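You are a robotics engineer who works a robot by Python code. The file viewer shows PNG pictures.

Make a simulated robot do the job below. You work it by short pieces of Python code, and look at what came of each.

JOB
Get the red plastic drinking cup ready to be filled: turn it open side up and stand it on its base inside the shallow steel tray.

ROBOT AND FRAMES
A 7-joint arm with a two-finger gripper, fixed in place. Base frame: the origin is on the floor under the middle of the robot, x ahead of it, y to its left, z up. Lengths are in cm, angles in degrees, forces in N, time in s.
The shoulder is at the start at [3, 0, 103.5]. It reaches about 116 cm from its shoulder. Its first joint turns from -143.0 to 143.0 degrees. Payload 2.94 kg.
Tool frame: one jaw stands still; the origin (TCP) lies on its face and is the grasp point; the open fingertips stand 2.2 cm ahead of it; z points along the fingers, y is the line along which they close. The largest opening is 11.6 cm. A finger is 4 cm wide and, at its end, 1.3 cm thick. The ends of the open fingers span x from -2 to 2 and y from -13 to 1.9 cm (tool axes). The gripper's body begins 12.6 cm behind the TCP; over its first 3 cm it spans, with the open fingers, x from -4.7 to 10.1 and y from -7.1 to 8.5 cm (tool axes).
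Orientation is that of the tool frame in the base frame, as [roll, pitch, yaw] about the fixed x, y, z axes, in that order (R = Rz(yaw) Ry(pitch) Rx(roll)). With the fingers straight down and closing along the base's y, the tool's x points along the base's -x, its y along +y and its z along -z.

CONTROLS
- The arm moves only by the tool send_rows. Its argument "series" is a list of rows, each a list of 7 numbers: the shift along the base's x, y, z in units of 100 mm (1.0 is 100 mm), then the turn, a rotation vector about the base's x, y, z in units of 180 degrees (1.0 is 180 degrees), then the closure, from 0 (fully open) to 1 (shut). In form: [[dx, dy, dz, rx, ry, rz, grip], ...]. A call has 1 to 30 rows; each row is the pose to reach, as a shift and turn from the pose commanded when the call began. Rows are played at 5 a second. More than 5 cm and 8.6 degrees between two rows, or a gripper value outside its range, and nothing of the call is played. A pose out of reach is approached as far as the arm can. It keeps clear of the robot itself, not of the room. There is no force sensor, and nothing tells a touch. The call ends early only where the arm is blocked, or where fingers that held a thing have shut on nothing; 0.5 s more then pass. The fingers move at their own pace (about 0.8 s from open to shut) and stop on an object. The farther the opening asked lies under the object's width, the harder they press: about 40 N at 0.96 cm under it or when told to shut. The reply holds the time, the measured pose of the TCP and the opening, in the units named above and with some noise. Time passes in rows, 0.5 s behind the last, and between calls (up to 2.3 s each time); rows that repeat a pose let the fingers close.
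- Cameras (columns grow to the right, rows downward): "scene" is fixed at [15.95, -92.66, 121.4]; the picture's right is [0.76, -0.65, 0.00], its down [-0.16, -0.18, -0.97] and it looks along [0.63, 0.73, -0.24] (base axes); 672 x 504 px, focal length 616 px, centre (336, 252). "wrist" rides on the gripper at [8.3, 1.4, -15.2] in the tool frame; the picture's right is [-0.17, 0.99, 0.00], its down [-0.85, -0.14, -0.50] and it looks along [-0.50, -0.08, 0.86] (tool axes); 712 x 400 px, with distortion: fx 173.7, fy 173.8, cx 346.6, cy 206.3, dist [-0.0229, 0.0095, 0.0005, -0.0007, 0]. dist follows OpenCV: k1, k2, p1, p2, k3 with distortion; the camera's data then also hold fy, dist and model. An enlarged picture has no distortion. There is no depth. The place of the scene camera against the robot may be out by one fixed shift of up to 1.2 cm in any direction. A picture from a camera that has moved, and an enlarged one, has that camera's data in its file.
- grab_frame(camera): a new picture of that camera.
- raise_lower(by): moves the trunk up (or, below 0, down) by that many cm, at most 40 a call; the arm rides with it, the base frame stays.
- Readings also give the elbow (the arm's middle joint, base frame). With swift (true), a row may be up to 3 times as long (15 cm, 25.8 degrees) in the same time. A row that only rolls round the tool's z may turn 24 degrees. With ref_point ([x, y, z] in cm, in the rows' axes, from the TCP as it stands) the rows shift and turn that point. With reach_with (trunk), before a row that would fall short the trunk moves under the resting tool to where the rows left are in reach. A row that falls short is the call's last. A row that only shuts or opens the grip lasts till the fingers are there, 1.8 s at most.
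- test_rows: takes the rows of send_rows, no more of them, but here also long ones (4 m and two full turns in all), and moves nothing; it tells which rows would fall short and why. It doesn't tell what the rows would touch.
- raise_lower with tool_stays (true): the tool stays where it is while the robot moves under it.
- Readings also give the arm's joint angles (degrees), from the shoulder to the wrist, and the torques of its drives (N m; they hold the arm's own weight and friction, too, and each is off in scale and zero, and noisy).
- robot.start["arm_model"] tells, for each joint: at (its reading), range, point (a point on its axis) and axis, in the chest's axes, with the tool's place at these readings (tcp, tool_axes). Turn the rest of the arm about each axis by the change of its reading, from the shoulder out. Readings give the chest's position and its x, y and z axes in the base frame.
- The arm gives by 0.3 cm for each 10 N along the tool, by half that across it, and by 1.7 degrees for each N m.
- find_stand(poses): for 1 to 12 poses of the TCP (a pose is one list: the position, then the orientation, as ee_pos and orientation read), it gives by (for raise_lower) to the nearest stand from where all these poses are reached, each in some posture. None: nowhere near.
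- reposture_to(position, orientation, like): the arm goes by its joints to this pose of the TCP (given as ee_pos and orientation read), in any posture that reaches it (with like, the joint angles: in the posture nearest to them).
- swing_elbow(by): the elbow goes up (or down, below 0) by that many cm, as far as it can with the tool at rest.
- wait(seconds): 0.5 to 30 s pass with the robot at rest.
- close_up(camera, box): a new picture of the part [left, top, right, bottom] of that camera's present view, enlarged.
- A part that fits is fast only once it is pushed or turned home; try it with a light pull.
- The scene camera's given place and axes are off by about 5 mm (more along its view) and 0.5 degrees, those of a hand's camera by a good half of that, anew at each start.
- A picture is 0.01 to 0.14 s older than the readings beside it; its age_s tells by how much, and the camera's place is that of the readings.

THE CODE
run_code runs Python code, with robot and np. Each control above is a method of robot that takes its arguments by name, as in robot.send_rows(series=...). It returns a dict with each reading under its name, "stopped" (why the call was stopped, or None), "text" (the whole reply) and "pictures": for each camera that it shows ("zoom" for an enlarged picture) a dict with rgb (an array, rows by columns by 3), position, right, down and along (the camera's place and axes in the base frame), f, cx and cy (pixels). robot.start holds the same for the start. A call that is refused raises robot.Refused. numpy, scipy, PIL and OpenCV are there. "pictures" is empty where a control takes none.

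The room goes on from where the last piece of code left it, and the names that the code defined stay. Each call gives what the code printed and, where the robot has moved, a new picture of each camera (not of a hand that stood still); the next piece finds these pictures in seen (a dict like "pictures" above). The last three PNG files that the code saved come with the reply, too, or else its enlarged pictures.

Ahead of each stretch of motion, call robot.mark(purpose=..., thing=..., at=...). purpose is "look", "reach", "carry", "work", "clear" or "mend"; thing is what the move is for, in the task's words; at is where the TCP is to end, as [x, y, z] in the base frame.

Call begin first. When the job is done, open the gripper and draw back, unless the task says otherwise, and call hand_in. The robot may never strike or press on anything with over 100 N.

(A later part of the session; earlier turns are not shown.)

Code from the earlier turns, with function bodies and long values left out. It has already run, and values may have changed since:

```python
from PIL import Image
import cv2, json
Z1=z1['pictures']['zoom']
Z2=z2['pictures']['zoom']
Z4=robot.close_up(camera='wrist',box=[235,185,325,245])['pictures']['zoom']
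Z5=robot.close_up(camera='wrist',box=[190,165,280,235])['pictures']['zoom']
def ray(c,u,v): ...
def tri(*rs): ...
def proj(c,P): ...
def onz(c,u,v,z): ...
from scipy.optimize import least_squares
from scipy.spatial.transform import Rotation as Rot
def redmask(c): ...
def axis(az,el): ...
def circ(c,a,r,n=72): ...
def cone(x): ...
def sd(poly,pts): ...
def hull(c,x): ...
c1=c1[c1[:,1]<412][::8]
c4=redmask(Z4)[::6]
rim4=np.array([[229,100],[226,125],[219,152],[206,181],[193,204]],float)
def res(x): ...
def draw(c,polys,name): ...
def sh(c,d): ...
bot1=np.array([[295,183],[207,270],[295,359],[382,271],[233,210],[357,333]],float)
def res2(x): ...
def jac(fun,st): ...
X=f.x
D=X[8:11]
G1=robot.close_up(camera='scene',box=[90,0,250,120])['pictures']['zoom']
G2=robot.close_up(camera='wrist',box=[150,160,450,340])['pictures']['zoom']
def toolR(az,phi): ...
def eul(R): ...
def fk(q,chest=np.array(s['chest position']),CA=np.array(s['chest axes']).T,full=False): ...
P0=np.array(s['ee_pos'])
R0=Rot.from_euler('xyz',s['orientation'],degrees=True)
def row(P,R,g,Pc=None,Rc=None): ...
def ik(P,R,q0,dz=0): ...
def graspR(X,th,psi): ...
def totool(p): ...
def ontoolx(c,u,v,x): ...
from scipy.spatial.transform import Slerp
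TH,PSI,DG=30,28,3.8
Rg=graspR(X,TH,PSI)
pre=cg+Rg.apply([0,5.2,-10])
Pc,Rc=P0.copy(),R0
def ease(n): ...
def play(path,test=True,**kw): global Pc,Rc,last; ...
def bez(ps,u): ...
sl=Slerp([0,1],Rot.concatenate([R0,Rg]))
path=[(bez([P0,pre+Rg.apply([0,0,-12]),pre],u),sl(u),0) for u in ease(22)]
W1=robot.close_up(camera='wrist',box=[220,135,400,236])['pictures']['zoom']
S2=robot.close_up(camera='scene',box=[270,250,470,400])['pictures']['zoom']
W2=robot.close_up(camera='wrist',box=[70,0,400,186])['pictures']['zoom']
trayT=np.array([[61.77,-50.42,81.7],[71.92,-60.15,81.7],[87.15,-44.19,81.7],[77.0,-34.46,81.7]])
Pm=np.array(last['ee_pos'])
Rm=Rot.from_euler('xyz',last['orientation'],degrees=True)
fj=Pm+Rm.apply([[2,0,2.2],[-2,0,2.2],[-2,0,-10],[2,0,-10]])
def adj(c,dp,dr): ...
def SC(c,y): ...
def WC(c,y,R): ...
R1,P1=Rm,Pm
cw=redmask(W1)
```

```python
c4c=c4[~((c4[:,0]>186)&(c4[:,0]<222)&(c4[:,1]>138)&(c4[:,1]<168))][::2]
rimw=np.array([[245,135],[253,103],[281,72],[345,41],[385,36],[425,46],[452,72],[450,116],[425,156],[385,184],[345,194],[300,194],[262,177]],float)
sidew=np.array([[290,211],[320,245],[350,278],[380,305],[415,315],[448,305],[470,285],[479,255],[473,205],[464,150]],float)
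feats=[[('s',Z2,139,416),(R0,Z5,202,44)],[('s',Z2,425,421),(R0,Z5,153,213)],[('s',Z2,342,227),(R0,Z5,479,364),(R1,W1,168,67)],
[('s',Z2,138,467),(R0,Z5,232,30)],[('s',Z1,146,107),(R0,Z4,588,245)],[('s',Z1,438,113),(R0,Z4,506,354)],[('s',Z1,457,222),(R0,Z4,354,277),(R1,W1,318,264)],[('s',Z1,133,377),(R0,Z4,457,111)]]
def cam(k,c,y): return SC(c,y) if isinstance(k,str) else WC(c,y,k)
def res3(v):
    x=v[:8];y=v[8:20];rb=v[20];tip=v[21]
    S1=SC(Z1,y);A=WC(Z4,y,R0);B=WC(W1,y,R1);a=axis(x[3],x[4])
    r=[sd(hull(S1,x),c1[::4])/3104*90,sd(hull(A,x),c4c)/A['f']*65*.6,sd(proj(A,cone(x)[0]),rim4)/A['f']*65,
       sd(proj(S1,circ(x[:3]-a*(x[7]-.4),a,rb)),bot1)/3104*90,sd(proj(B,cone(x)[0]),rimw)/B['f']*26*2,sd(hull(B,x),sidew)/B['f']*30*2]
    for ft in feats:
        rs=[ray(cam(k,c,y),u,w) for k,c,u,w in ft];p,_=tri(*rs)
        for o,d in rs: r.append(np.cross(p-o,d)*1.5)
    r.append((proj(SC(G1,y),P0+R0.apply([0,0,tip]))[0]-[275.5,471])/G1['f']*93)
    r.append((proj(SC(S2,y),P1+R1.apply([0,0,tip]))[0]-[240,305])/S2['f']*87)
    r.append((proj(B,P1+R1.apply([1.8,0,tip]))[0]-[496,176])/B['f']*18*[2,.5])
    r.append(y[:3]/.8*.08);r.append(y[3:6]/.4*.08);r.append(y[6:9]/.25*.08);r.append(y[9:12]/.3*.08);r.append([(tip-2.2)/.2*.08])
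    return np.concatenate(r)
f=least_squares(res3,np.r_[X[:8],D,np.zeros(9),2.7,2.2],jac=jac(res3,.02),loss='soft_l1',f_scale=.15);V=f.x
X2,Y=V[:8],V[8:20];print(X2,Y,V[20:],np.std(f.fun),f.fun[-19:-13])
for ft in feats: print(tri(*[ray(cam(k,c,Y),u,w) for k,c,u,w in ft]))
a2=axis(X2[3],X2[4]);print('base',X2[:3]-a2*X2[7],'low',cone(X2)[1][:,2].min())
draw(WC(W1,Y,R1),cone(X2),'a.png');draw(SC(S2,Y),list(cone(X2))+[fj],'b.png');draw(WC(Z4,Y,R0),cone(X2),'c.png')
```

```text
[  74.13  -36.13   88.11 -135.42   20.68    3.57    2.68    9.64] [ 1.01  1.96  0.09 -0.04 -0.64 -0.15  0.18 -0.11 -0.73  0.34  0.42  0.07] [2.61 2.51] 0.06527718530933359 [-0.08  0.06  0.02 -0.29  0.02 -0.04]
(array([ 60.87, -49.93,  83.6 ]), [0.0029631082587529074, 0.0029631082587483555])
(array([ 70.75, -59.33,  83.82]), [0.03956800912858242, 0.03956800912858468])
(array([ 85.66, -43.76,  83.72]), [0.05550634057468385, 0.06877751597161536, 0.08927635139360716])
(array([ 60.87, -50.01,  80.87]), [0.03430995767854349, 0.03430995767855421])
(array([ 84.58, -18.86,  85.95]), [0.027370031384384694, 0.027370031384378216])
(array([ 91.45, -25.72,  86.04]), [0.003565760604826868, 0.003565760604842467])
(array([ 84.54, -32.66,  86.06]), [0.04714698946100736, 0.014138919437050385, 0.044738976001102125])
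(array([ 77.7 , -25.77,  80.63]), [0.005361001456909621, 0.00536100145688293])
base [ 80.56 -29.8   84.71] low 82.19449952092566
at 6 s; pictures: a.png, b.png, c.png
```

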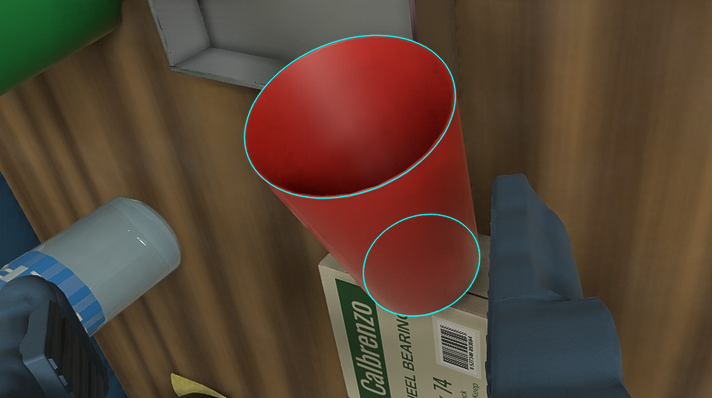

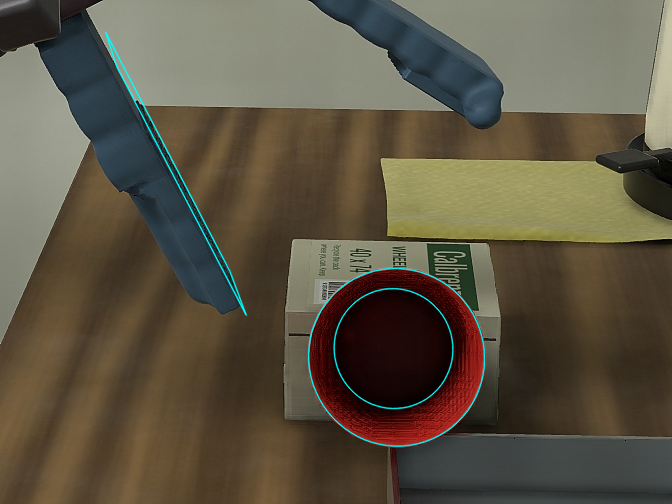

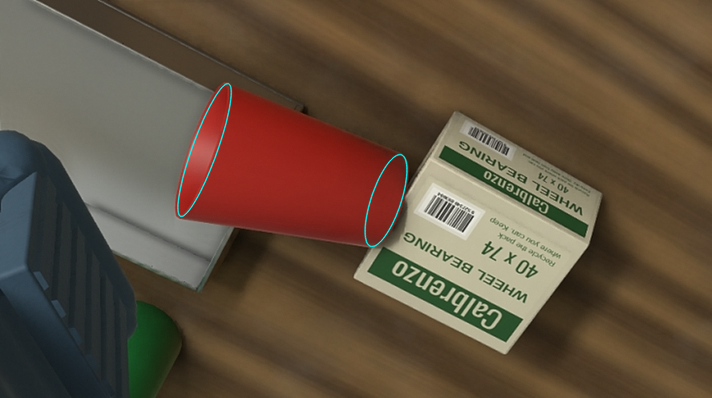

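```python
W3=robot.close_up(camera='wrist',box=[150,170,430,328])['pictures']['zoom']
S3=robot.close_up(camera='scene',box=[420,175,600,335])['pictures']['zoom']
S4=robot.close_up(camera='scene',box=[270,270,382,354])['pictures']['zoom']
```

```text
at 6 s; pictures: 062_zoom.png, 063_zoom.png, 064_zoom.png
```

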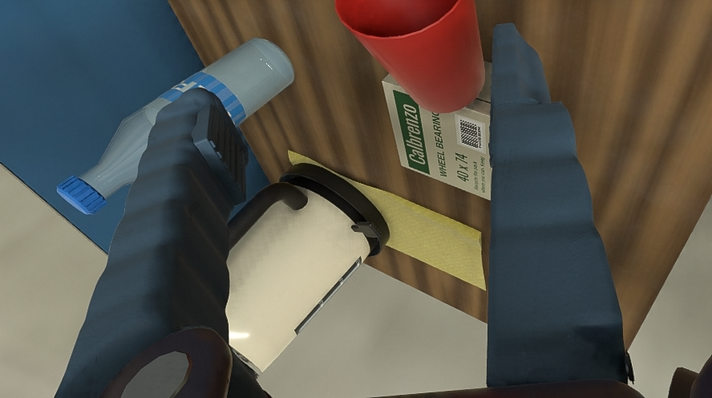

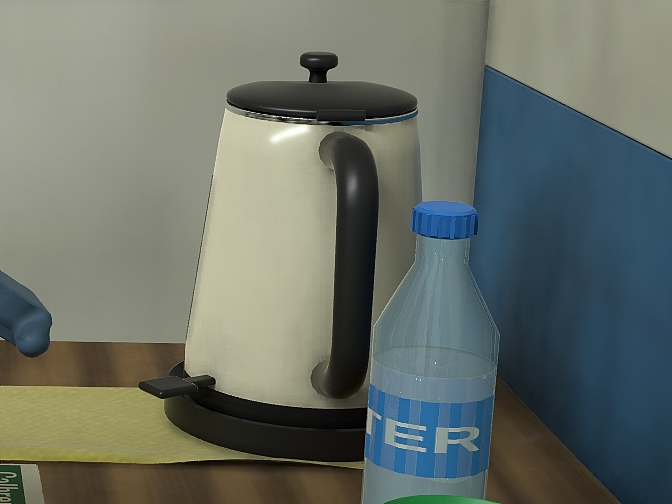

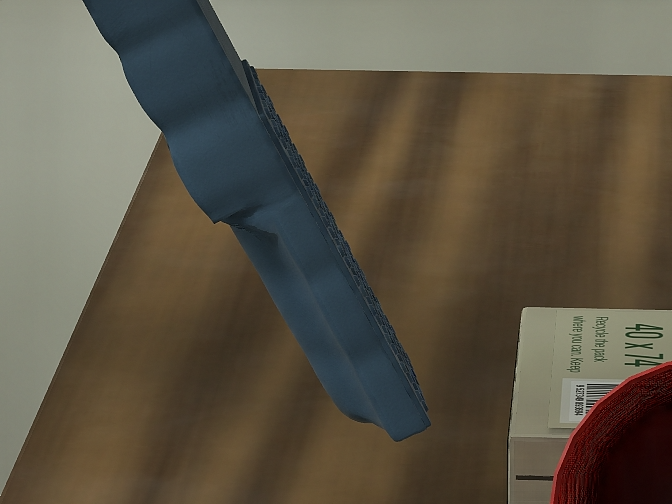

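```python
S5=robot.close_up(camera='scene',box=[190,180,430,360])['pictures']['zoom']
W4=robot.close_up(camera='wrist',box=[265,190,385,258])['pictures']['zoom']
W5=robot.close_up(camera='wrist',box=[230,130,380,215])['pictures']['zoom']
for c in (W1,W2,W3,W4,W5): print(c['position'],np.round(c['along'],4).tolist(),R1.inv().apply(c['position']-P1))
```

```text
[ 57.82 -33.94 103.95] [0.6867, 0.2434, -0.6849] [  8.45   1.56 -15.13]
[ 57.82 -33.94 103.95] [0.6867, 0.2434, -0.6849] [  8.45   1.56 -15.13]
[ 57.82 -33.94 103.95] [0.6867, 0.2434, -0.6849] [  8.45   1.56 -15.13]
[ 57.82 -33.94 103.95] [0.6867, 0.2434, -0.6849] [  8.45   1.56 -15.13]
[ 57.82 -33.94 103.95] [0.6867, 0.2434, -0.6849] [  8.45   1.56 -15.13]
at 6 s; pictures: 065_zoom.png, 066_zoom.png, 067_zoom.png
```

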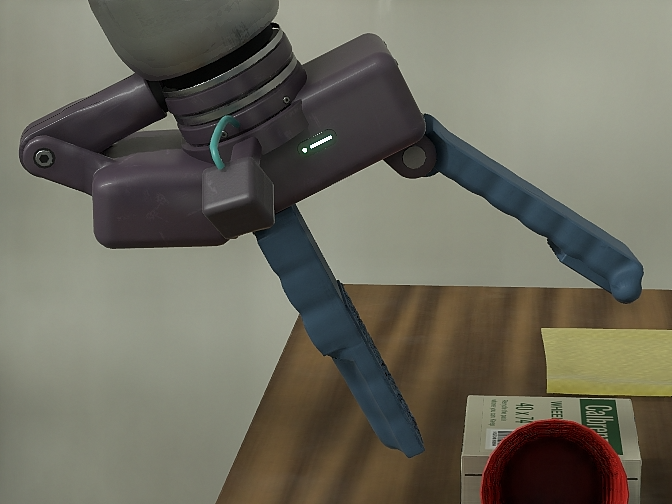

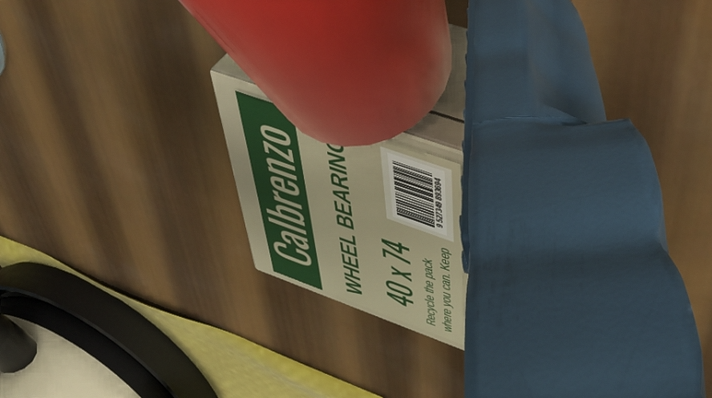

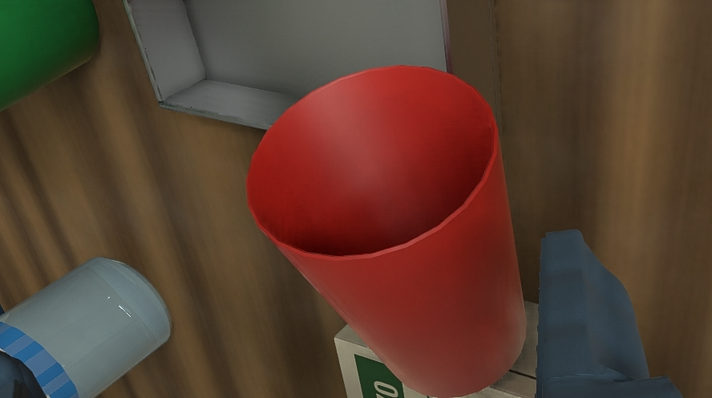

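```python
CT=np.array([8.3,1.4,-15.2])
P0c=np.array(Z4['position'])-R0.apply(CT);P1c=np.array(W1['position'])-R1.apply(CT);print(P0,P0c,P1,P1c)
feats2=feats[:2]+[[('s',Z2,342,227),(R0,Z5,479,364),(R1,W5,160,106)]]+feats[3:5]+[
[('s',Z1,438,113),(R0,Z4,506,354),(R1,W4,255,269)],[('s',Z1,457,222),(R0,Z4,354,277),(R1,W4,210,70)],feats[7],
[('s',Z1,425,214),(R0,Z4,367,272),(R1,W4,235,91)],[('s',Z1,414,117),(R0,Z4,495,338),(R1,W4,273,271)],[('s',Z1,346,114),(R0,Z4,513,310),(R1,W4,321,290)],
[('s',S3,445,207),(R0,G2,274,301),(R1,W3,73,201)],[('s',S2,387,231),(R1,W3,482,232)],[('s',S2,381,159),(R1,W3,486,290)]]
def toolrays(obs,y):
    rs=[]
    for k,c,u,w,P,R in obs:
        o,d=ray(cam(k,c,y),u,w);rs.append((R.inv().apply(o-P),R.inv().apply(d)))
    return rs
tf=[[('s',G1,287,35,P0c,R0),('s',S5,414,157,P1c,R1),(R0,G2,157,358,P0c,R0)],
[('s',G1,187,263,P0c,R0),('s',S4,214,221,P1c,R1),(R1,W4,630,121,P1c,R1)],
[('s',G1,231,471,P0c,R0),('s',S4,431,425,P1c,R1),(R1,W5,543,233,P1c,R1)]]
def res4(v,tips=.3):
    x=v[:8];y=v[8:20];rb=v[20]
    S1=SC(Z1,y);A=WC(Z4,y,R0);B=WC(W1,y,R1);a=axis(x[3],x[4])
    r=[sd(hull(S1,x),c1[::4])/3104*90*.5,sd(hull(A,x),c4c)/A['f']*65*.3,sd(proj(A,cone(x)[0]),rim4)/A['f']*65*.5,
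       sd(proj(S1,circ(x[:3]-a*(x[7]-.4),a,rb)),bot1)/3104*90*.7,sd(proj(B,cone(x)[0]),rimw)/B['f']*26,sd(hull(B,x),sidew)/B['f']*30]
    for i,ft in enumerate(feats2):
        rs=[ray(cam(k,c,y),u,w) for k,c,u,w in ft];p,_=tri(*rs)
        for o,d in rs: r.append(np.cross(p-o,d)*(1 if i<11 else .5))
    for ob in tf:
        rs=toolrays(ob,y);p,_=tri(*rs)
        for o,d in rs: r.append(np.cross(p-o,d)*.7)
    r.append([p[1]*.6,(p[2]-2.2)/tips*.08,(p[0]-1.7)*.4])
    r.append(y[:3]/.8*.08);r.append(y[3:6]/.4*.08);r.append(y[6:9]/.25*.08);r.append(y[9:12]/.25*.08)
    return np.concatenate(r)
for tips in (2,.2):
    fn=lambda v:res4(v,tips)
    f=least_squares(fn,V[:21],jac=jac(fn,.02),loss='soft_l1',f_scale=.15);V4=f.x
    X2,Y=V4[:8],V4[8:20];print(X2,Y,V4[20:],np.std(f.fun))
    print('sigma',np.sqrt(np.diag(np.linalg.inv(f.jac.T@f.jac)))[:8]*.08)
    for ob in tf: p,e=tri(*toolrays(ob,Y));print('tool',p,np.array(e))
    FP=[]
    for ft in feats2: p,e=tri(*[ray(cam(k,c,Y),u,w) for k,c,u,w in ft]);print(p,np.array(e));FP.append(p)
```

```text
[ 58.36  -1.91 122.64] [ 58.44  -1.96 122.74] [ 69.76 -29.91  91.95] [ 69.59 -29.97  91.8 ]
[  74.47  -36.04   87.27 -134.98   20.43    3.62    2.7     9.71] [ 1.2   0.69 -0.42  0.5  -0.23  0.2   0.15  0.09 -0.13  0.23  0.28 -0.01] [2.64] 0.03688116808974818
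sigma [0.15 0.12 0.24 0.37 0.35 0.03 0.05 0.11]
tool [  1.23  -5.97 -11.36] [0.02 0.04 0.05]
tool [ 1.73  2.11 -4.66] [0.01 0.01 0.01]
tool [1.62 0.01 2.5 ] [0.03 0.04 0.05]
[ 61.19 -49.94  82.59] [0.01 0.01]
[ 71.17 -59.49  82.72] [0.05 0.05]
[ 86.15 -43.63  82.73] [0.02 0.01 0.03]
[ 61.17 -50.02  79.83] [0.04 0.04]
[ 84.85 -18.56  85.25] [0.05 0.05]
[ 91.83 -25.53  85.23] [0.06 0.04 0.08]
[ 84.93 -32.5   85.21] [0.03 0.02 0.03]
[ 77.97 -25.5   79.83] [0.05 0.05]
[ 84.59 -31.52  85.31] [0.03 0.04 0.02]
[ 90.37 -25.56  85.53] [0.12 0.08 0.17]
[ 88.66 -24.05  85.57] [0.11 0.17 0.14]
[104.45 -41.   100.08] [0.07 0.07 0.12]
[ 98.32 -11.78  80.59] [0.14 0.14]
[108.07  -1.59  80.6 ] [0.04 0.04]
[  74.4   -36.04   87.43 -135.01   20.44    3.62    2.7     9.7 ] [ 1.13  0.73 -0.26  0.53 -0.19  0.17  0.15  0.06 -0.28  0.21  0.32  0.04] [2.64] 0.03718194783353413
sigma [0.13 0.12 0.18 0.37 0.35 0.03 0.05 0.11]
tool [  1.25  -6.   -11.53] [0.03 0.05 0.07]
tool [ 1.75  2.08 -4.84] [0.01 0.01 0.01]
tool [ 1.64 -0.01  2.32] [0.03 0.04 0.05]
[ 61.11 -49.93  82.75] [0.01 0.01]
[ 71.08 -59.48  82.87] [0.05 0.05]
[ 86.06 -43.64  82.88] [0.02 0.01 0.03]
[ 61.1 -50.   80. ] [0.04 0.04]
[ 84.77 -18.58  85.41] [0.05 0.05]
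[ 91.75 -25.55  85.38] [0.06 0.04 0.09]
[ 84.85 -32.51  85.37] [0.03 0.02 0.03]
[ 77.9  -25.51  80.  ] [0.06 0.06]
[ 84.51 -31.53  85.47] [0.03 0.05 0.02]
[ 90.29 -25.58  85.68] [0.11 0.08 0.17]
[ 88.59 -24.07  85.73] [0.11 0.17 0.14]
[104.36 -41.02 100.21] [0.07 0.07 0.13]
[ 98.19 -11.86  80.78] [0.14 0.14]
[107.89  -1.72  80.8 ] [0.04 0.04]
at 6 s; pictures: none, as the robot has not moved
```

```python
XC=X2.copy();XC[:3]=[74.43,-36.04,87.36];aC=axis(XC[3],XC[4])
OFF=np.array([-0.03,-0.16,0.18])
Rg=graspR(XC,TH,PSI);cg=XC[:3]-aC*3.7
print('cup in tool now',R1.inv().apply(cg-P1c))
pg=cg+Rg.apply([0,3.44+0.2,0.3])-OFF
sl=Slerp([0,1],Rot.concatenate([Rc,Rg]))
ps=[Pc,pg+Rg.apply([0,1.1,-5]),pg+Rg.apply([0,0.9,-0.8]),pg]
path=[(bez(ps,u),sl(u),0.12*u) for u in ease(11)]+[(pg,Rg,g) for g in(.2,.28,.34,.40,.46,.5)]
for p,R,g in path[:11]: print(R.inv().apply(cg-p-OFF),round(g,2))
robot.mark(purpose='reach',thing='red plastic drinking cup',at=[float(v) for v in pg+OFF])
play(path)
robot.close_up(camera='scene',box=[300,270,480,405]);robot.close_up(camera='wrist',box=[200,130,420,290]);
```

```text
cup in tool now [-0.16 -4.74  8.76]
[-0.06 -4.69  8.49] 0.0
[-0.05 -4.7   7.71] 0.01
[-0.04 -4.69  6.55] 0.02
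[-0.03 -4.66  5.16] 0.04
[-0.01 -4.58  3.71] 0.05
[-0.01 -4.45  2.35] 0.07
[-0.   -4.27  1.24] 0.08
[ 0.   -4.07  0.46] 0.1
[ 0.   -3.86 -0.02] 0.11
[ 0.   -3.7  -0.24] 0.12
[-0.   -3.64 -0.3 ] 0.12
t: 10.1
ee_pos: [74.26, -31.71, 84.22]
orientation: [-153.9, 6.5, -121.5]
finger_gap: 6.95
joint angles: [1.6, 24.4, 18.1, 11.6, -1.4, 10.6, -94.8]
joint torques: [0.85, -22.48, -3.46, -3.88, 0.45, -0.44, -0.03]
elbow: [45.09, -18.24, 125.11]
joints allow a turn about the tool's z of: [270.0, -80.0]
trunk travel left (down, up): [-21.4, 27.6]
chest position: [0.25, -0.17, 112.04]
chest axes: [[1.0, 0.0, -0.0023], [0.0, 1.0, 0.001], [0.0023, -0.001, 1.0]]
cmd [ 74.35 -31.62  84.02] [-153.73    6.39 -121.35]
at 10 s; pictures: scene, wrist, 070_zoom.png, 071_zoom.png
```

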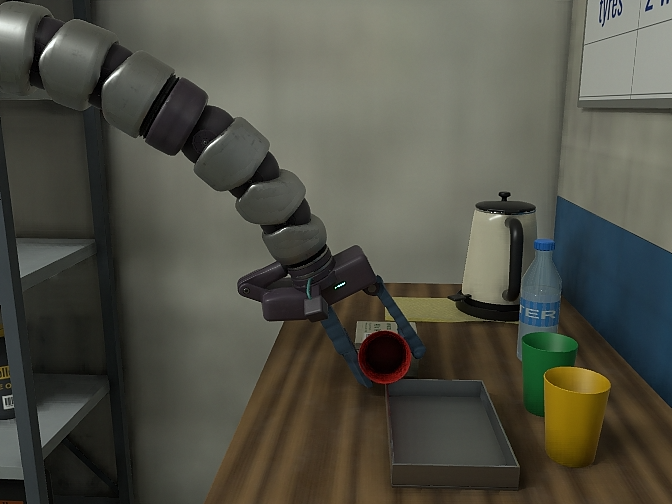

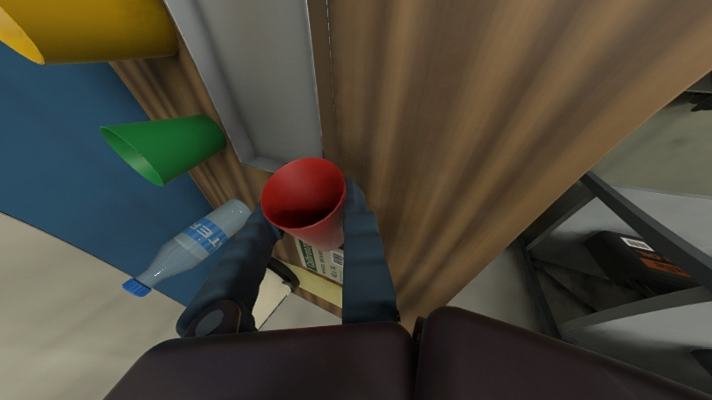

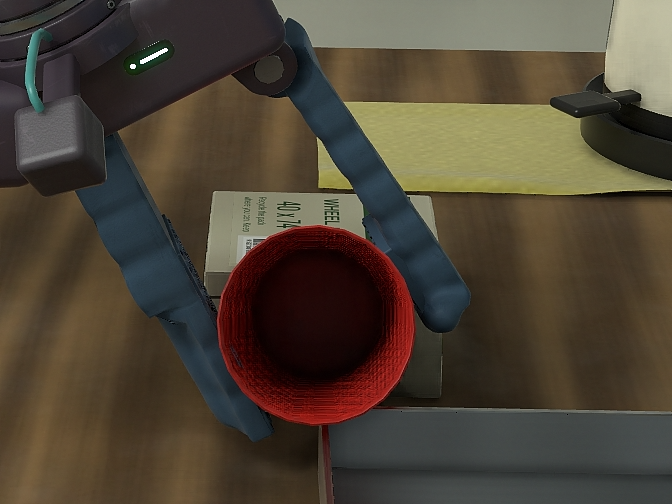

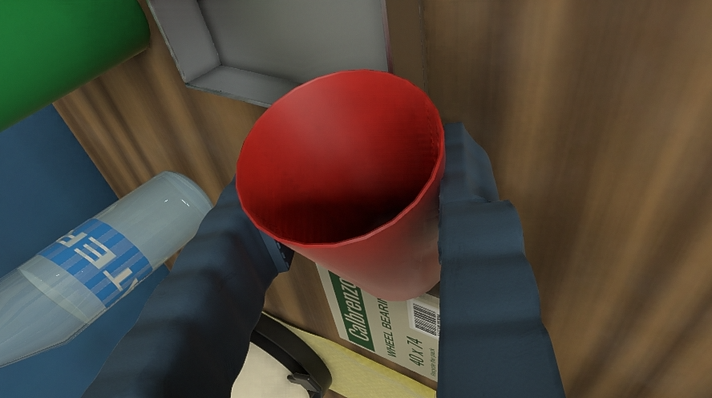

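```python
def redmask2(c,k=1.65):
    im=c['rgb'].astype(int);r,g,b=im[...,0],im[...,1],im[...,2]
    m=((r>k*g)&(g<1.35*b+6)&(r>12)).astype(np.uint8)
    m=cv2.morphologyEx(m,cv2.MORPH_OPEN,np.ones((7,7),np.uint8))
    cs,_=cv2.findContours(m,cv2.RETR_EXTERNAL,cv2.CHAIN_APPROX_NONE)
    c=max(cs,key=cv2.contourArea);h=cv2.convexHull(c)
    c=c[:,0,:].astype(float);return c[np.abs(sd(h[:,0,:],c))<1.5]
W6=robot.close_up(camera='wrist',box=[200,130,420,290])['pictures']['zoom']
S6=robot.close_up(camera='scene',box=[300,270,480,405])['pictures']['zoom']
R2=Rot.from_euler('xyz',last['orientation'],degrees=True);P2=np.array(W6['position'])-R2.apply(CT)
B=WC(W6,Y,R2);S=SC(S6,Y)
rim6=np.array([[237,175],[250,130],[290,93],[330,74],[370,70],[415,86],[441,122],[443,160],[425,197],[390,223],[335,244],[285,241],[250,217]],float)
side6=np.array([[315,262],[360,289],[398,300],[425,293]],float)
cs6=redmask2(S6)[::15];bot6=np.array([[318,249],[254,313],[318,378],[383,313]],float)
def r5(v):
    x=np.r_[v,XC[5:8]];a=axis(v[3],v[4])
    return np.r_[sd(proj(B,cone(x)[0]),rim6)/B['f']*16*2,sd(hull(B,x),side6)/B['f']*22*2,sd(hull(S,x),cs6)/S['f']*87*.5,sd(proj(S,circ(x[:3]-a*(x[7]-.4),a,2.64)),bot6)/S['f']*95]
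f=least_squares(r5,XC[:5],jac=jac(r5,.02),loss='soft_l1',f_scale=.1);XH=np.r_[f.x,XC[5:8]];print(XH,np.std(f.fun),P2)
cT=R2.inv().apply(XH[:3]-P2);aT=R2.inv().apply(axis(XH[3],XH[4]));print('in tool',cT,aT*100)
draw(B,cone(XH),'a.png');draw(S,cone(XH),'b.png')
def upright(R,aT):
    a=R.apply(aT);v=np.cross(a,[0,0,1.]);return Rot.from_rotvec(v/np.linalg.norm(v)*np.arccos(a[2]))*R
TC=np.array([73.6,-46.8,80.2]);L=XC[7]
Rp=upright(toolR(-70,-TH),aT);bT=cT-aT*L
hov=TC+[0,0,4.5]-Rp.apply(bT)-OFF
sl=Slerp([0,1],Rot.concatenate([Rc,Rp]))
ps=[Pc,Pc+[-1.2,-1.2,9],hov+[0,3,6],hov]
def sm(u): u=np.clip(u,0,1);return u*u*(3-2*u)
n=26;tt=np.arange(1,n+1)/n
path=[(bez(ps,sm(t)),sl(sm((t-.18)/.78)),.5) for t in tt]
for p,R,g in path:
    b=p+OFF+R.apply(circ(bT,aT,2.7));print(p,'base',b.mean(0),'low',round(b[:,2].min(),1))
print(robot.test_rows(series=[row(p,R,g,Pc,Rc) for p,R,g in path])['text'])
```

```text
[  74.08  -35.66   87.19 -136.59   19.63    3.62    2.7     9.7 ] 0.05916347894815438 [ 74.16 -31.65  84.23]
in tool [ 3.1  -3.28 -2.1 ] [ 86.55   2.81 -50.01]
[ 74.33 -31.64  84.14] base [ 80.85 -29.51  84.02] low 81.5
[ 74.29 -31.69  84.47] base [ 80.8  -29.56  84.35] low 81.8
[ 74.21 -31.8   84.99] base [ 80.73 -29.67  84.87] low 82.3
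[ 74.1  -31.98  85.67] base [ 80.62 -29.85  85.55] low 83.0
[ 73.96 -32.26  86.47] base [ 80.48 -30.13  86.35] low 83.8
[ 73.79 -32.66  87.36] base [ 80.29 -30.49  87.16] low 84.6
[ 73.59 -33.2   88.29] base [ 80.05 -30.95  87.94] low 85.4
[ 73.37 -33.89  89.24] base [ 79.76 -31.53  88.66] low 86.2
[ 73.11 -34.72  90.15] base [ 79.42 -32.24  89.28] low 86.9
[ 72.84 -35.68  91.  ] base [ 79.03 -33.09  89.78] low 87.5
[ 72.56 -36.77  91.77] base [ 78.59 -34.06  90.14] low 87.9
[ 72.28 -37.94  92.41] base [ 78.12 -35.15  90.35] low 88.3
[ 71.99 -39.16  92.92] base [ 77.62 -36.34  90.39] low 88.5
[ 71.72 -40.4   93.28] base [ 77.1  -37.58  90.28] low 88.6
[ 71.47 -41.62  93.49] base [ 76.58 -38.86  90.02] low 88.5
[ 71.25 -42.79  93.54] base [ 76.07 -40.13  89.63] low 88.3
[ 71.05 -43.87  93.45] base [ 75.58 -41.36  89.12] low 88.0
[ 70.89 -44.84  93.23] base [ 75.13 -42.51  88.53] low 87.6
[ 70.77 -45.68  92.9 ] base [ 74.73 -43.55  87.88] low 87.2
[ 70.67 -46.38  92.5 ] base [ 74.39 -44.46  87.21] low 86.7
[ 70.61 -46.94  92.05] base [ 74.1  -45.23  86.55] low 86.2
[ 70.57 -47.37  91.61] base [ 73.88 -45.85  85.94] low 85.7
[ 70.55 -47.68  91.2 ] base [ 73.72 -46.3   85.42] low 85.3
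[ 70.54 -47.89  90.87] base [ 73.63 -46.61  85.02] low 85.0
[ 70.54 -48.01  90.65] base [ 73.6  -46.76  84.78] low 84.8
[ 70.54 -48.05  90.58] base [ 73.6 -46.8  84.7] low 84.7
every row is in reach
at 10 s; pictures: scene, wrist, a.png, b.png
```

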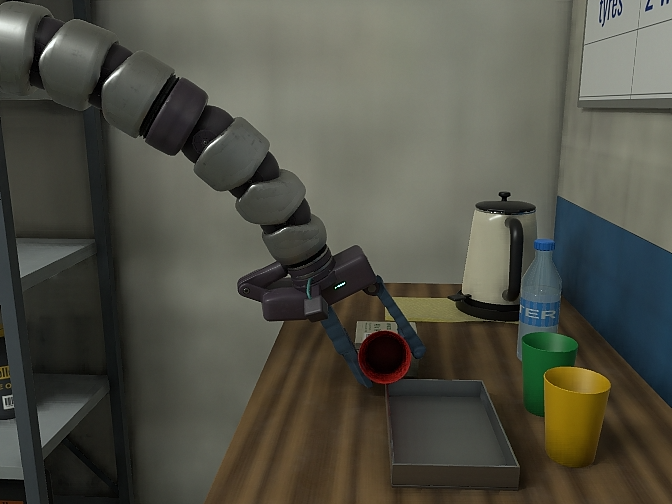

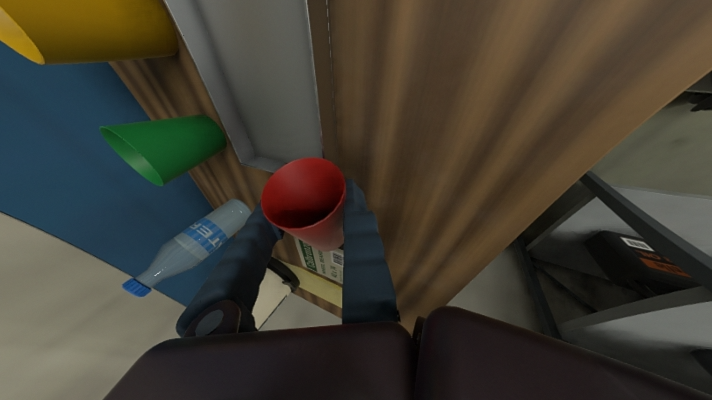

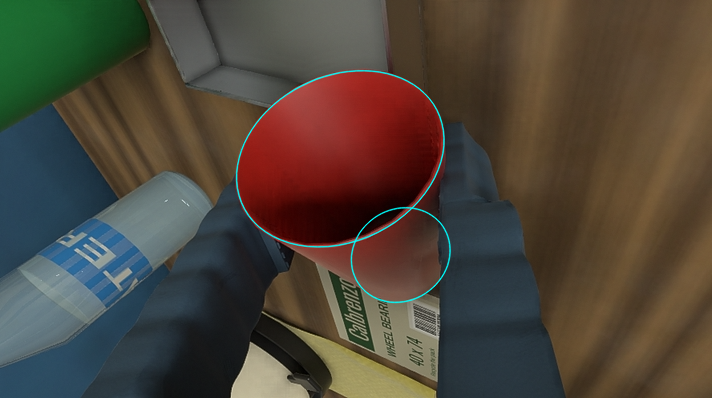

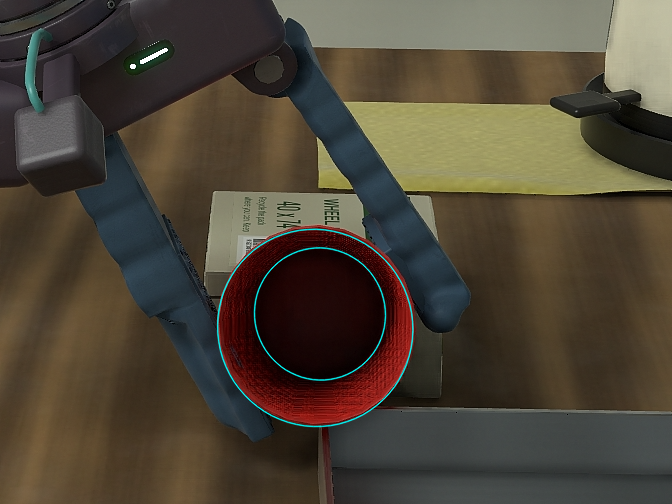

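```python
robot.mark(purpose='carry',thing='red plastic drinking cup',at=[float(v) for v in hov+OFF])
play(path)
W7=robot.close_up(camera='wrist',box=[200,130,420,290])['pictures']['zoom']
S7=robot.close_up(camera='scene',box=[330,300,590,495])['pictures']['zoom']
```

```text
t: 15.6
ee_pos: [70.5, -48.05, 90.85]
orientation: [176.9, -59.8, -67.3]
finger_gap: 6.95
joint angles: [-21.8, 29.9, 28.7, 6.7, -75.5, 10.4, -89.2]
joint torques: [-0.87, -17.59, -0.05, -5.17, -1.59, 0.05, 0.07]
elbow: [46.51, -10.23, 116.93]
joints allow a turn about the tool's z of: [290.0, -110.0]
trunk travel left (down, up): [-21.4, 27.6]
chest position: [0.26, -0.14, 112.05]
chest axes: [[1.0, 0.0001, -0.0024], [-0.0001, 1.0, 0.0007], [0.0024, -0.0007, 1.0]]
cmd [ 70.54 -48.05  90.58] [176.79 -59.94 -67.22]
at 16 s; pictures: scene, wrist, 079_zoom.png, 080_zoom.png
```

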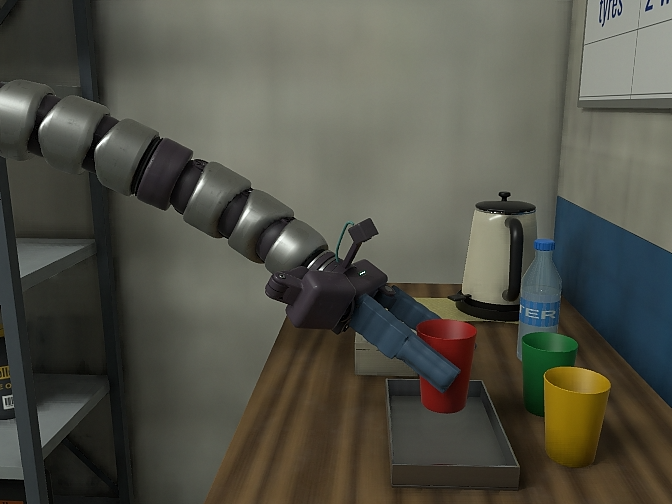

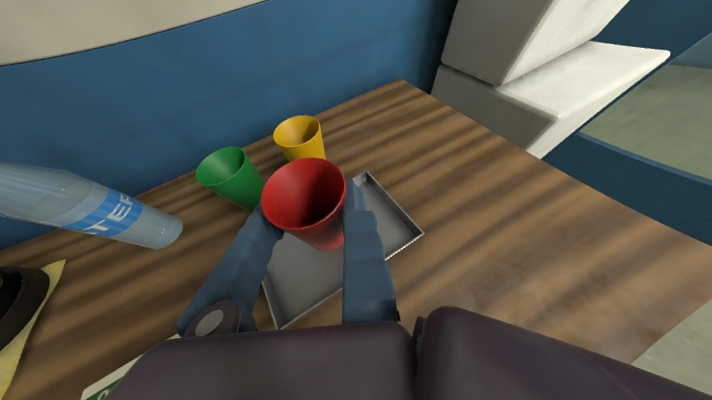

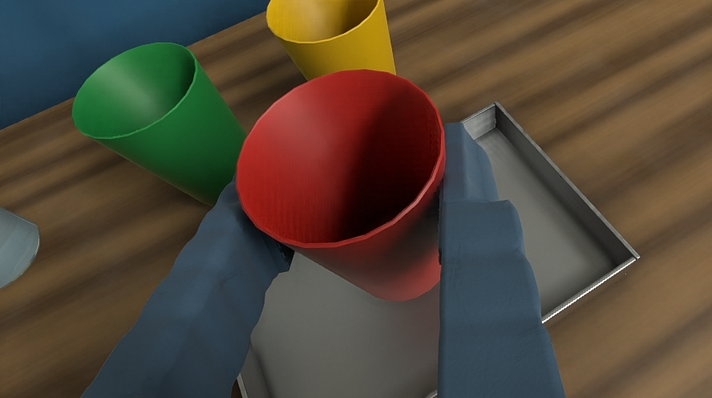

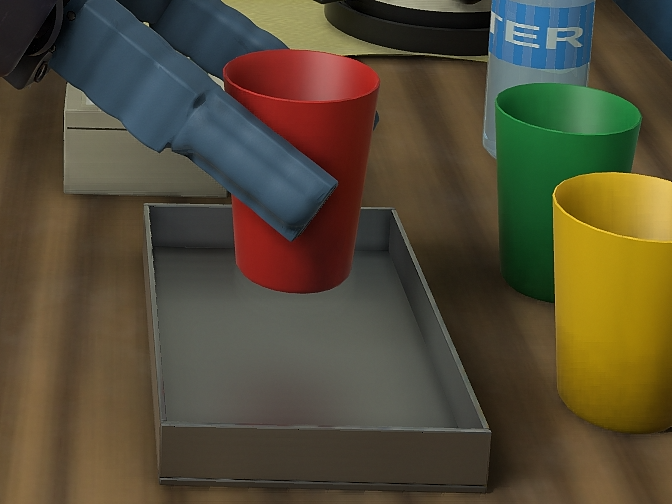

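```python
R3=Rot.from_euler('xyz',last['orientation'],degrees=True);P3=np.array(W7['position'])-R3.apply(CT)
B=WC(W7,Y,R3);S=SC(S7,Y)
rim7=np.array([[223,70],[245,54],[290,48],[345,56],[380,80],[360,98],[315,103],[255,94]],float)
side7=np.array([[232,205],[236,258],[260,286],[300,294],[335,287],[352,265],[362,200],[372,135]],float)
def r6(v):
    x=v
    return np.r_[sd(proj(B,cone(x)[0]),rim6)/B['f']*16*2,sd(hull(B,x),side6)/B['f']*22*2,sd(hull(S,x),side7)/S['f']*80,sd(proj(S,cone(x)[0]),rim7)/S['f']*80,(v[5:]-XC[5:])*.5]
f=least_squares(r6,np.r_[P3+R3.apply(cT),0,88,XC[5:]],jac=jac(r6,.02),loss='soft_l1',f_scale=.1);XU=f.x;aU=axis(XU[3],XU[4])
print(XU,np.std(f.fun),P3,'pred rim',P3+R3.apply(cT),'axis',aU*100,'base',XU[:3]-aU*XU[7])
print('tray corners',tri(ray(S,161,425),ray(B,639,258)),tri(ray(S,490,431),ray(B,496,102)))
print('inner floor corner near-right, far-right')
for z in (80,80.2,80.4,80.6): print(z,onz(B,496,128,z),onz(S,388,251,z),onz(WC(W5,Y,R1),206,79,z))
print('rim',[onz(S,*uv,82.75) for uv in[(161,425),(490,431),(395,208),(144,203)]],'foot',onz(S,160,484,79.9),onz(S,486,492,79.9))
draw(S,cone(XU),'a.png')
```

```text
[ 73.59 -46.67  94.55 -32.18  90.34   3.62   2.74   9.81] 0.07432688792287284 [ 70.54 -48.03  90.91] pred rim [ 73.63 -46.63  94.56] axis [ -0.51   0.32 100.  ] base [ 73.64 -46.7   84.74]
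tray corners (array([ 61.11, -49.93,  82.79]), [0.024832061199789052, 0.024832061199777246]) (array([ 71.11, -59.44,  82.88]), [0.03401584468896006, 0.034015844688923824])
inner floor corner near-right, far-right
80 [ 71.13 -59.35  80.  ] [ 86.36 -43.15  80.  ] [ 86.25 -43.83  80.  ]
80.2 [ 71.09 -59.2   80.2 ] [ 86.03 -43.39  80.2 ] [ 86.01 -43.75  80.2 ]
80.4 [ 71.06 -59.05  80.4 ] [ 85.69 -43.63  80.4 ] [ 85.77 -43.67  80.4 ]
80.6 [ 71.02 -58.9   80.6 ] [ 85.35 -43.87  80.6 ] [ 85.53 -43.58  80.6 ]
rim [array([ 61.18, -49.9 ,  82.75]), array([ 71.35, -59.33,  82.75]), array([ 86.3 , -43.5 ,  82.75]), array([ 76.26, -33.88,  82.75])] foot [ 61.19 -49.9   79.9 ] [ 71.27 -59.4   79.9 ]
at 16 s; pictures: a.png
```

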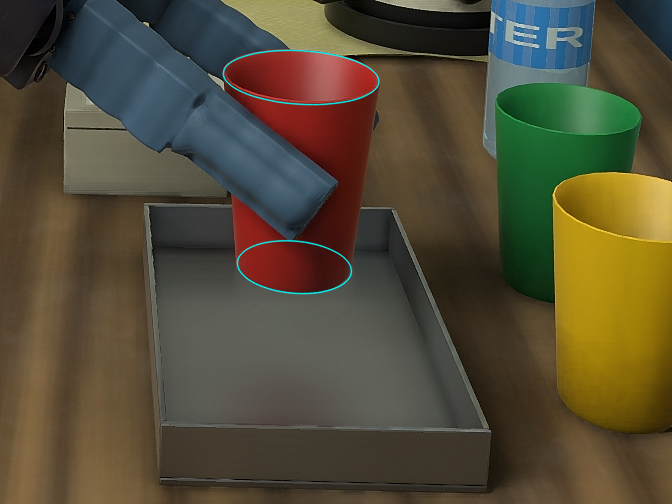

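```python
pl=Pc+[0,0,-4.55];p0=Pc.copy()
robot.mark(purpose='carry',thing='red plastic drinking cup',at=[float(v) for v in pl+OFF])
play([(p0+(pl-p0)*u,Rc,.5) for u in ease(9)])
W8=robot.close_up(camera='wrist',box=[200,130,420,290])['pictures']['zoom']
S8=robot.close_up(camera='scene',box=[330,300,590,495])['pictures']['zoom']
```

```text
t: 17.7
ee_pos: [70.47, -48.24, 86.41]
orientation: [177.7, -59.9, -68.3]
finger_gap: 6.95
joint angles: [-19.9, 32.2, 27.0, 6.3, -72.8, 9.8, -85.2]
joint torques: [-0.49, -7.29, 0.13, 4.35, -0.6, 0.15, -0.15]
elbow: [46.89, -10.36, 113.03]
joints allow a turn about the tool's z of: [280.0, -120.0]
trunk travel left (down, up): [-21.4, 27.6]
chest position: [0.18, -0.09, 112.07]
chest axes: [[1.0, 0.0, -0.002], [0.0, 1.0, 0.0005], [0.002, -0.0005, 1.0]]
cmd [ 70.54 -48.05  86.03] [176.79 -59.94 -67.22]
at 18 s; pictures: scene, wrist, 084_zoom.png, 085_zoom.png
```

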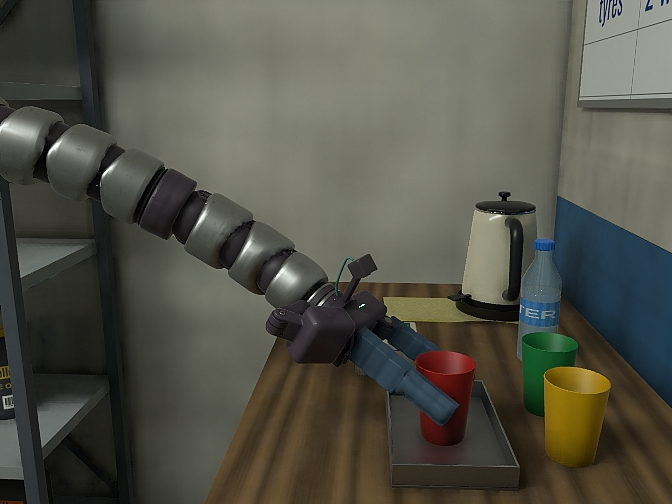

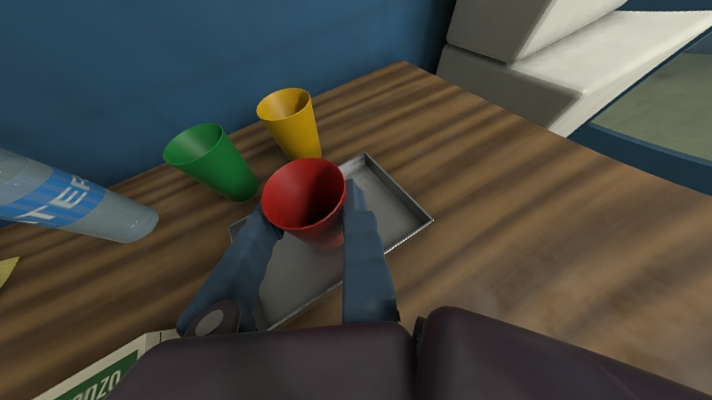

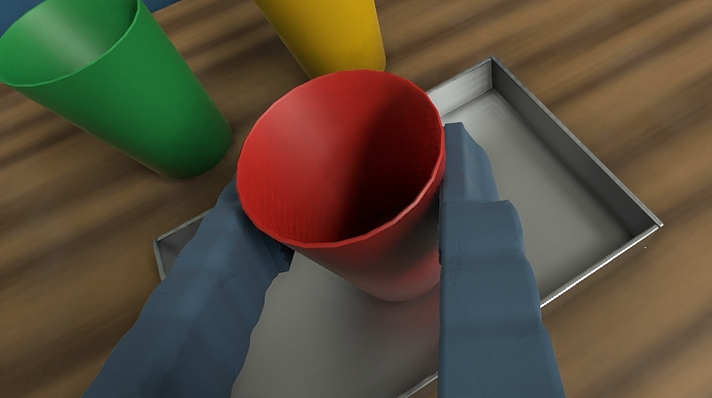

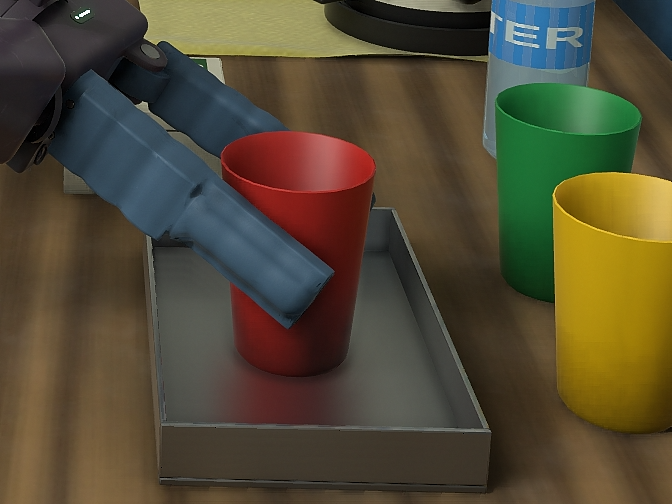

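```python
p0=Pc.copy();yv=Rc.apply([0,1,0]);zv=Rc.apply([0,0,1])
p1=p0+yv*.7;end=p0+yv*1.5-zv*15+[0,0,9]
path=[(p0,Rc,.40),(p0,Rc,.3),(p0+yv*.25,Rc,.2),(p1,Rc,.12)]
path+=[(bez([p1,p0+yv*1.8-zv*2,p0+yv*1.5-zv*9+[0,0,2],end],u),Rc,max(0,.1*(1-3*u))) for u in ease(14)]
robot.mark(purpose='clear',thing='red plastic drinking cup',at=[float(v) for v in end+OFF])
play(path)
S9=robot.close_up(camera='scene',box=[330,290,630,504])['pictures']['zoom']
```

```text
t: 21.9
ee_pos: [64.89, -36.3, 102.79]
orientation: [176.6, -59.7, -66.9]
finger_gap: 11.43
joint angles: [-16.3, 14.6, 27.7, 21.0, -122.1, 21.5, -58.6]
joint torques: [0.23, -16.85, -8.21, -3.29, -2.52, 0.63, -0.01]
elbow: [39.32, -11.22, 133.68]
joints allow a turn about the tool's z of: [230.0, -120.0]
trunk travel left (down, up): [-21.4, 27.6]
chest position: [0.18, -0.1, 112.06]
chest axes: [[1.0, -0.0001, -0.002], [0.0001, 1.0, 0.0006], [0.002, -0.0006, 1.0]]
cmd [ 64.89 -36.28 102.57] [176.79 -59.94 -67.22]
at 22 s; pictures: scene, wrist, 089_zoom.png
```

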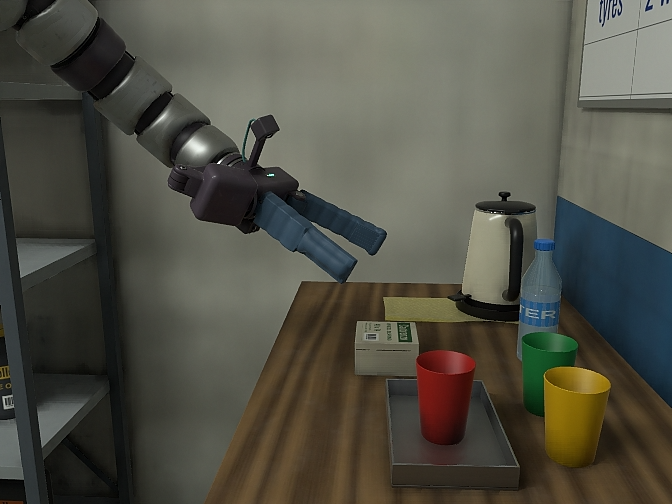

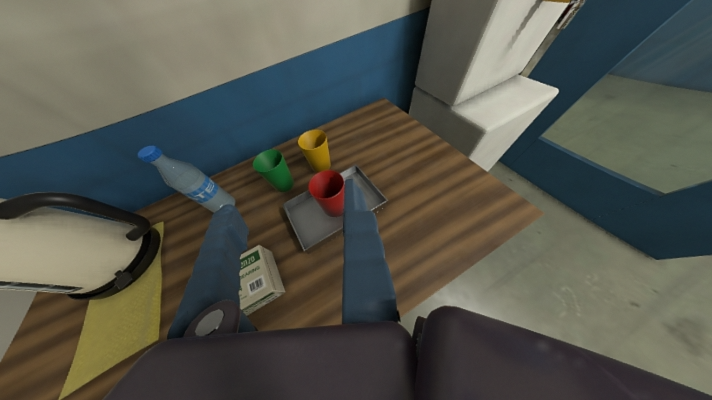

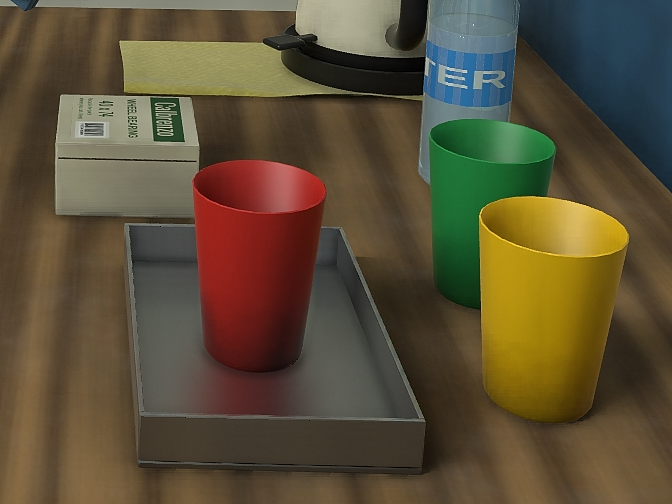

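Request:
hand_in()

```text
Handed in.
```

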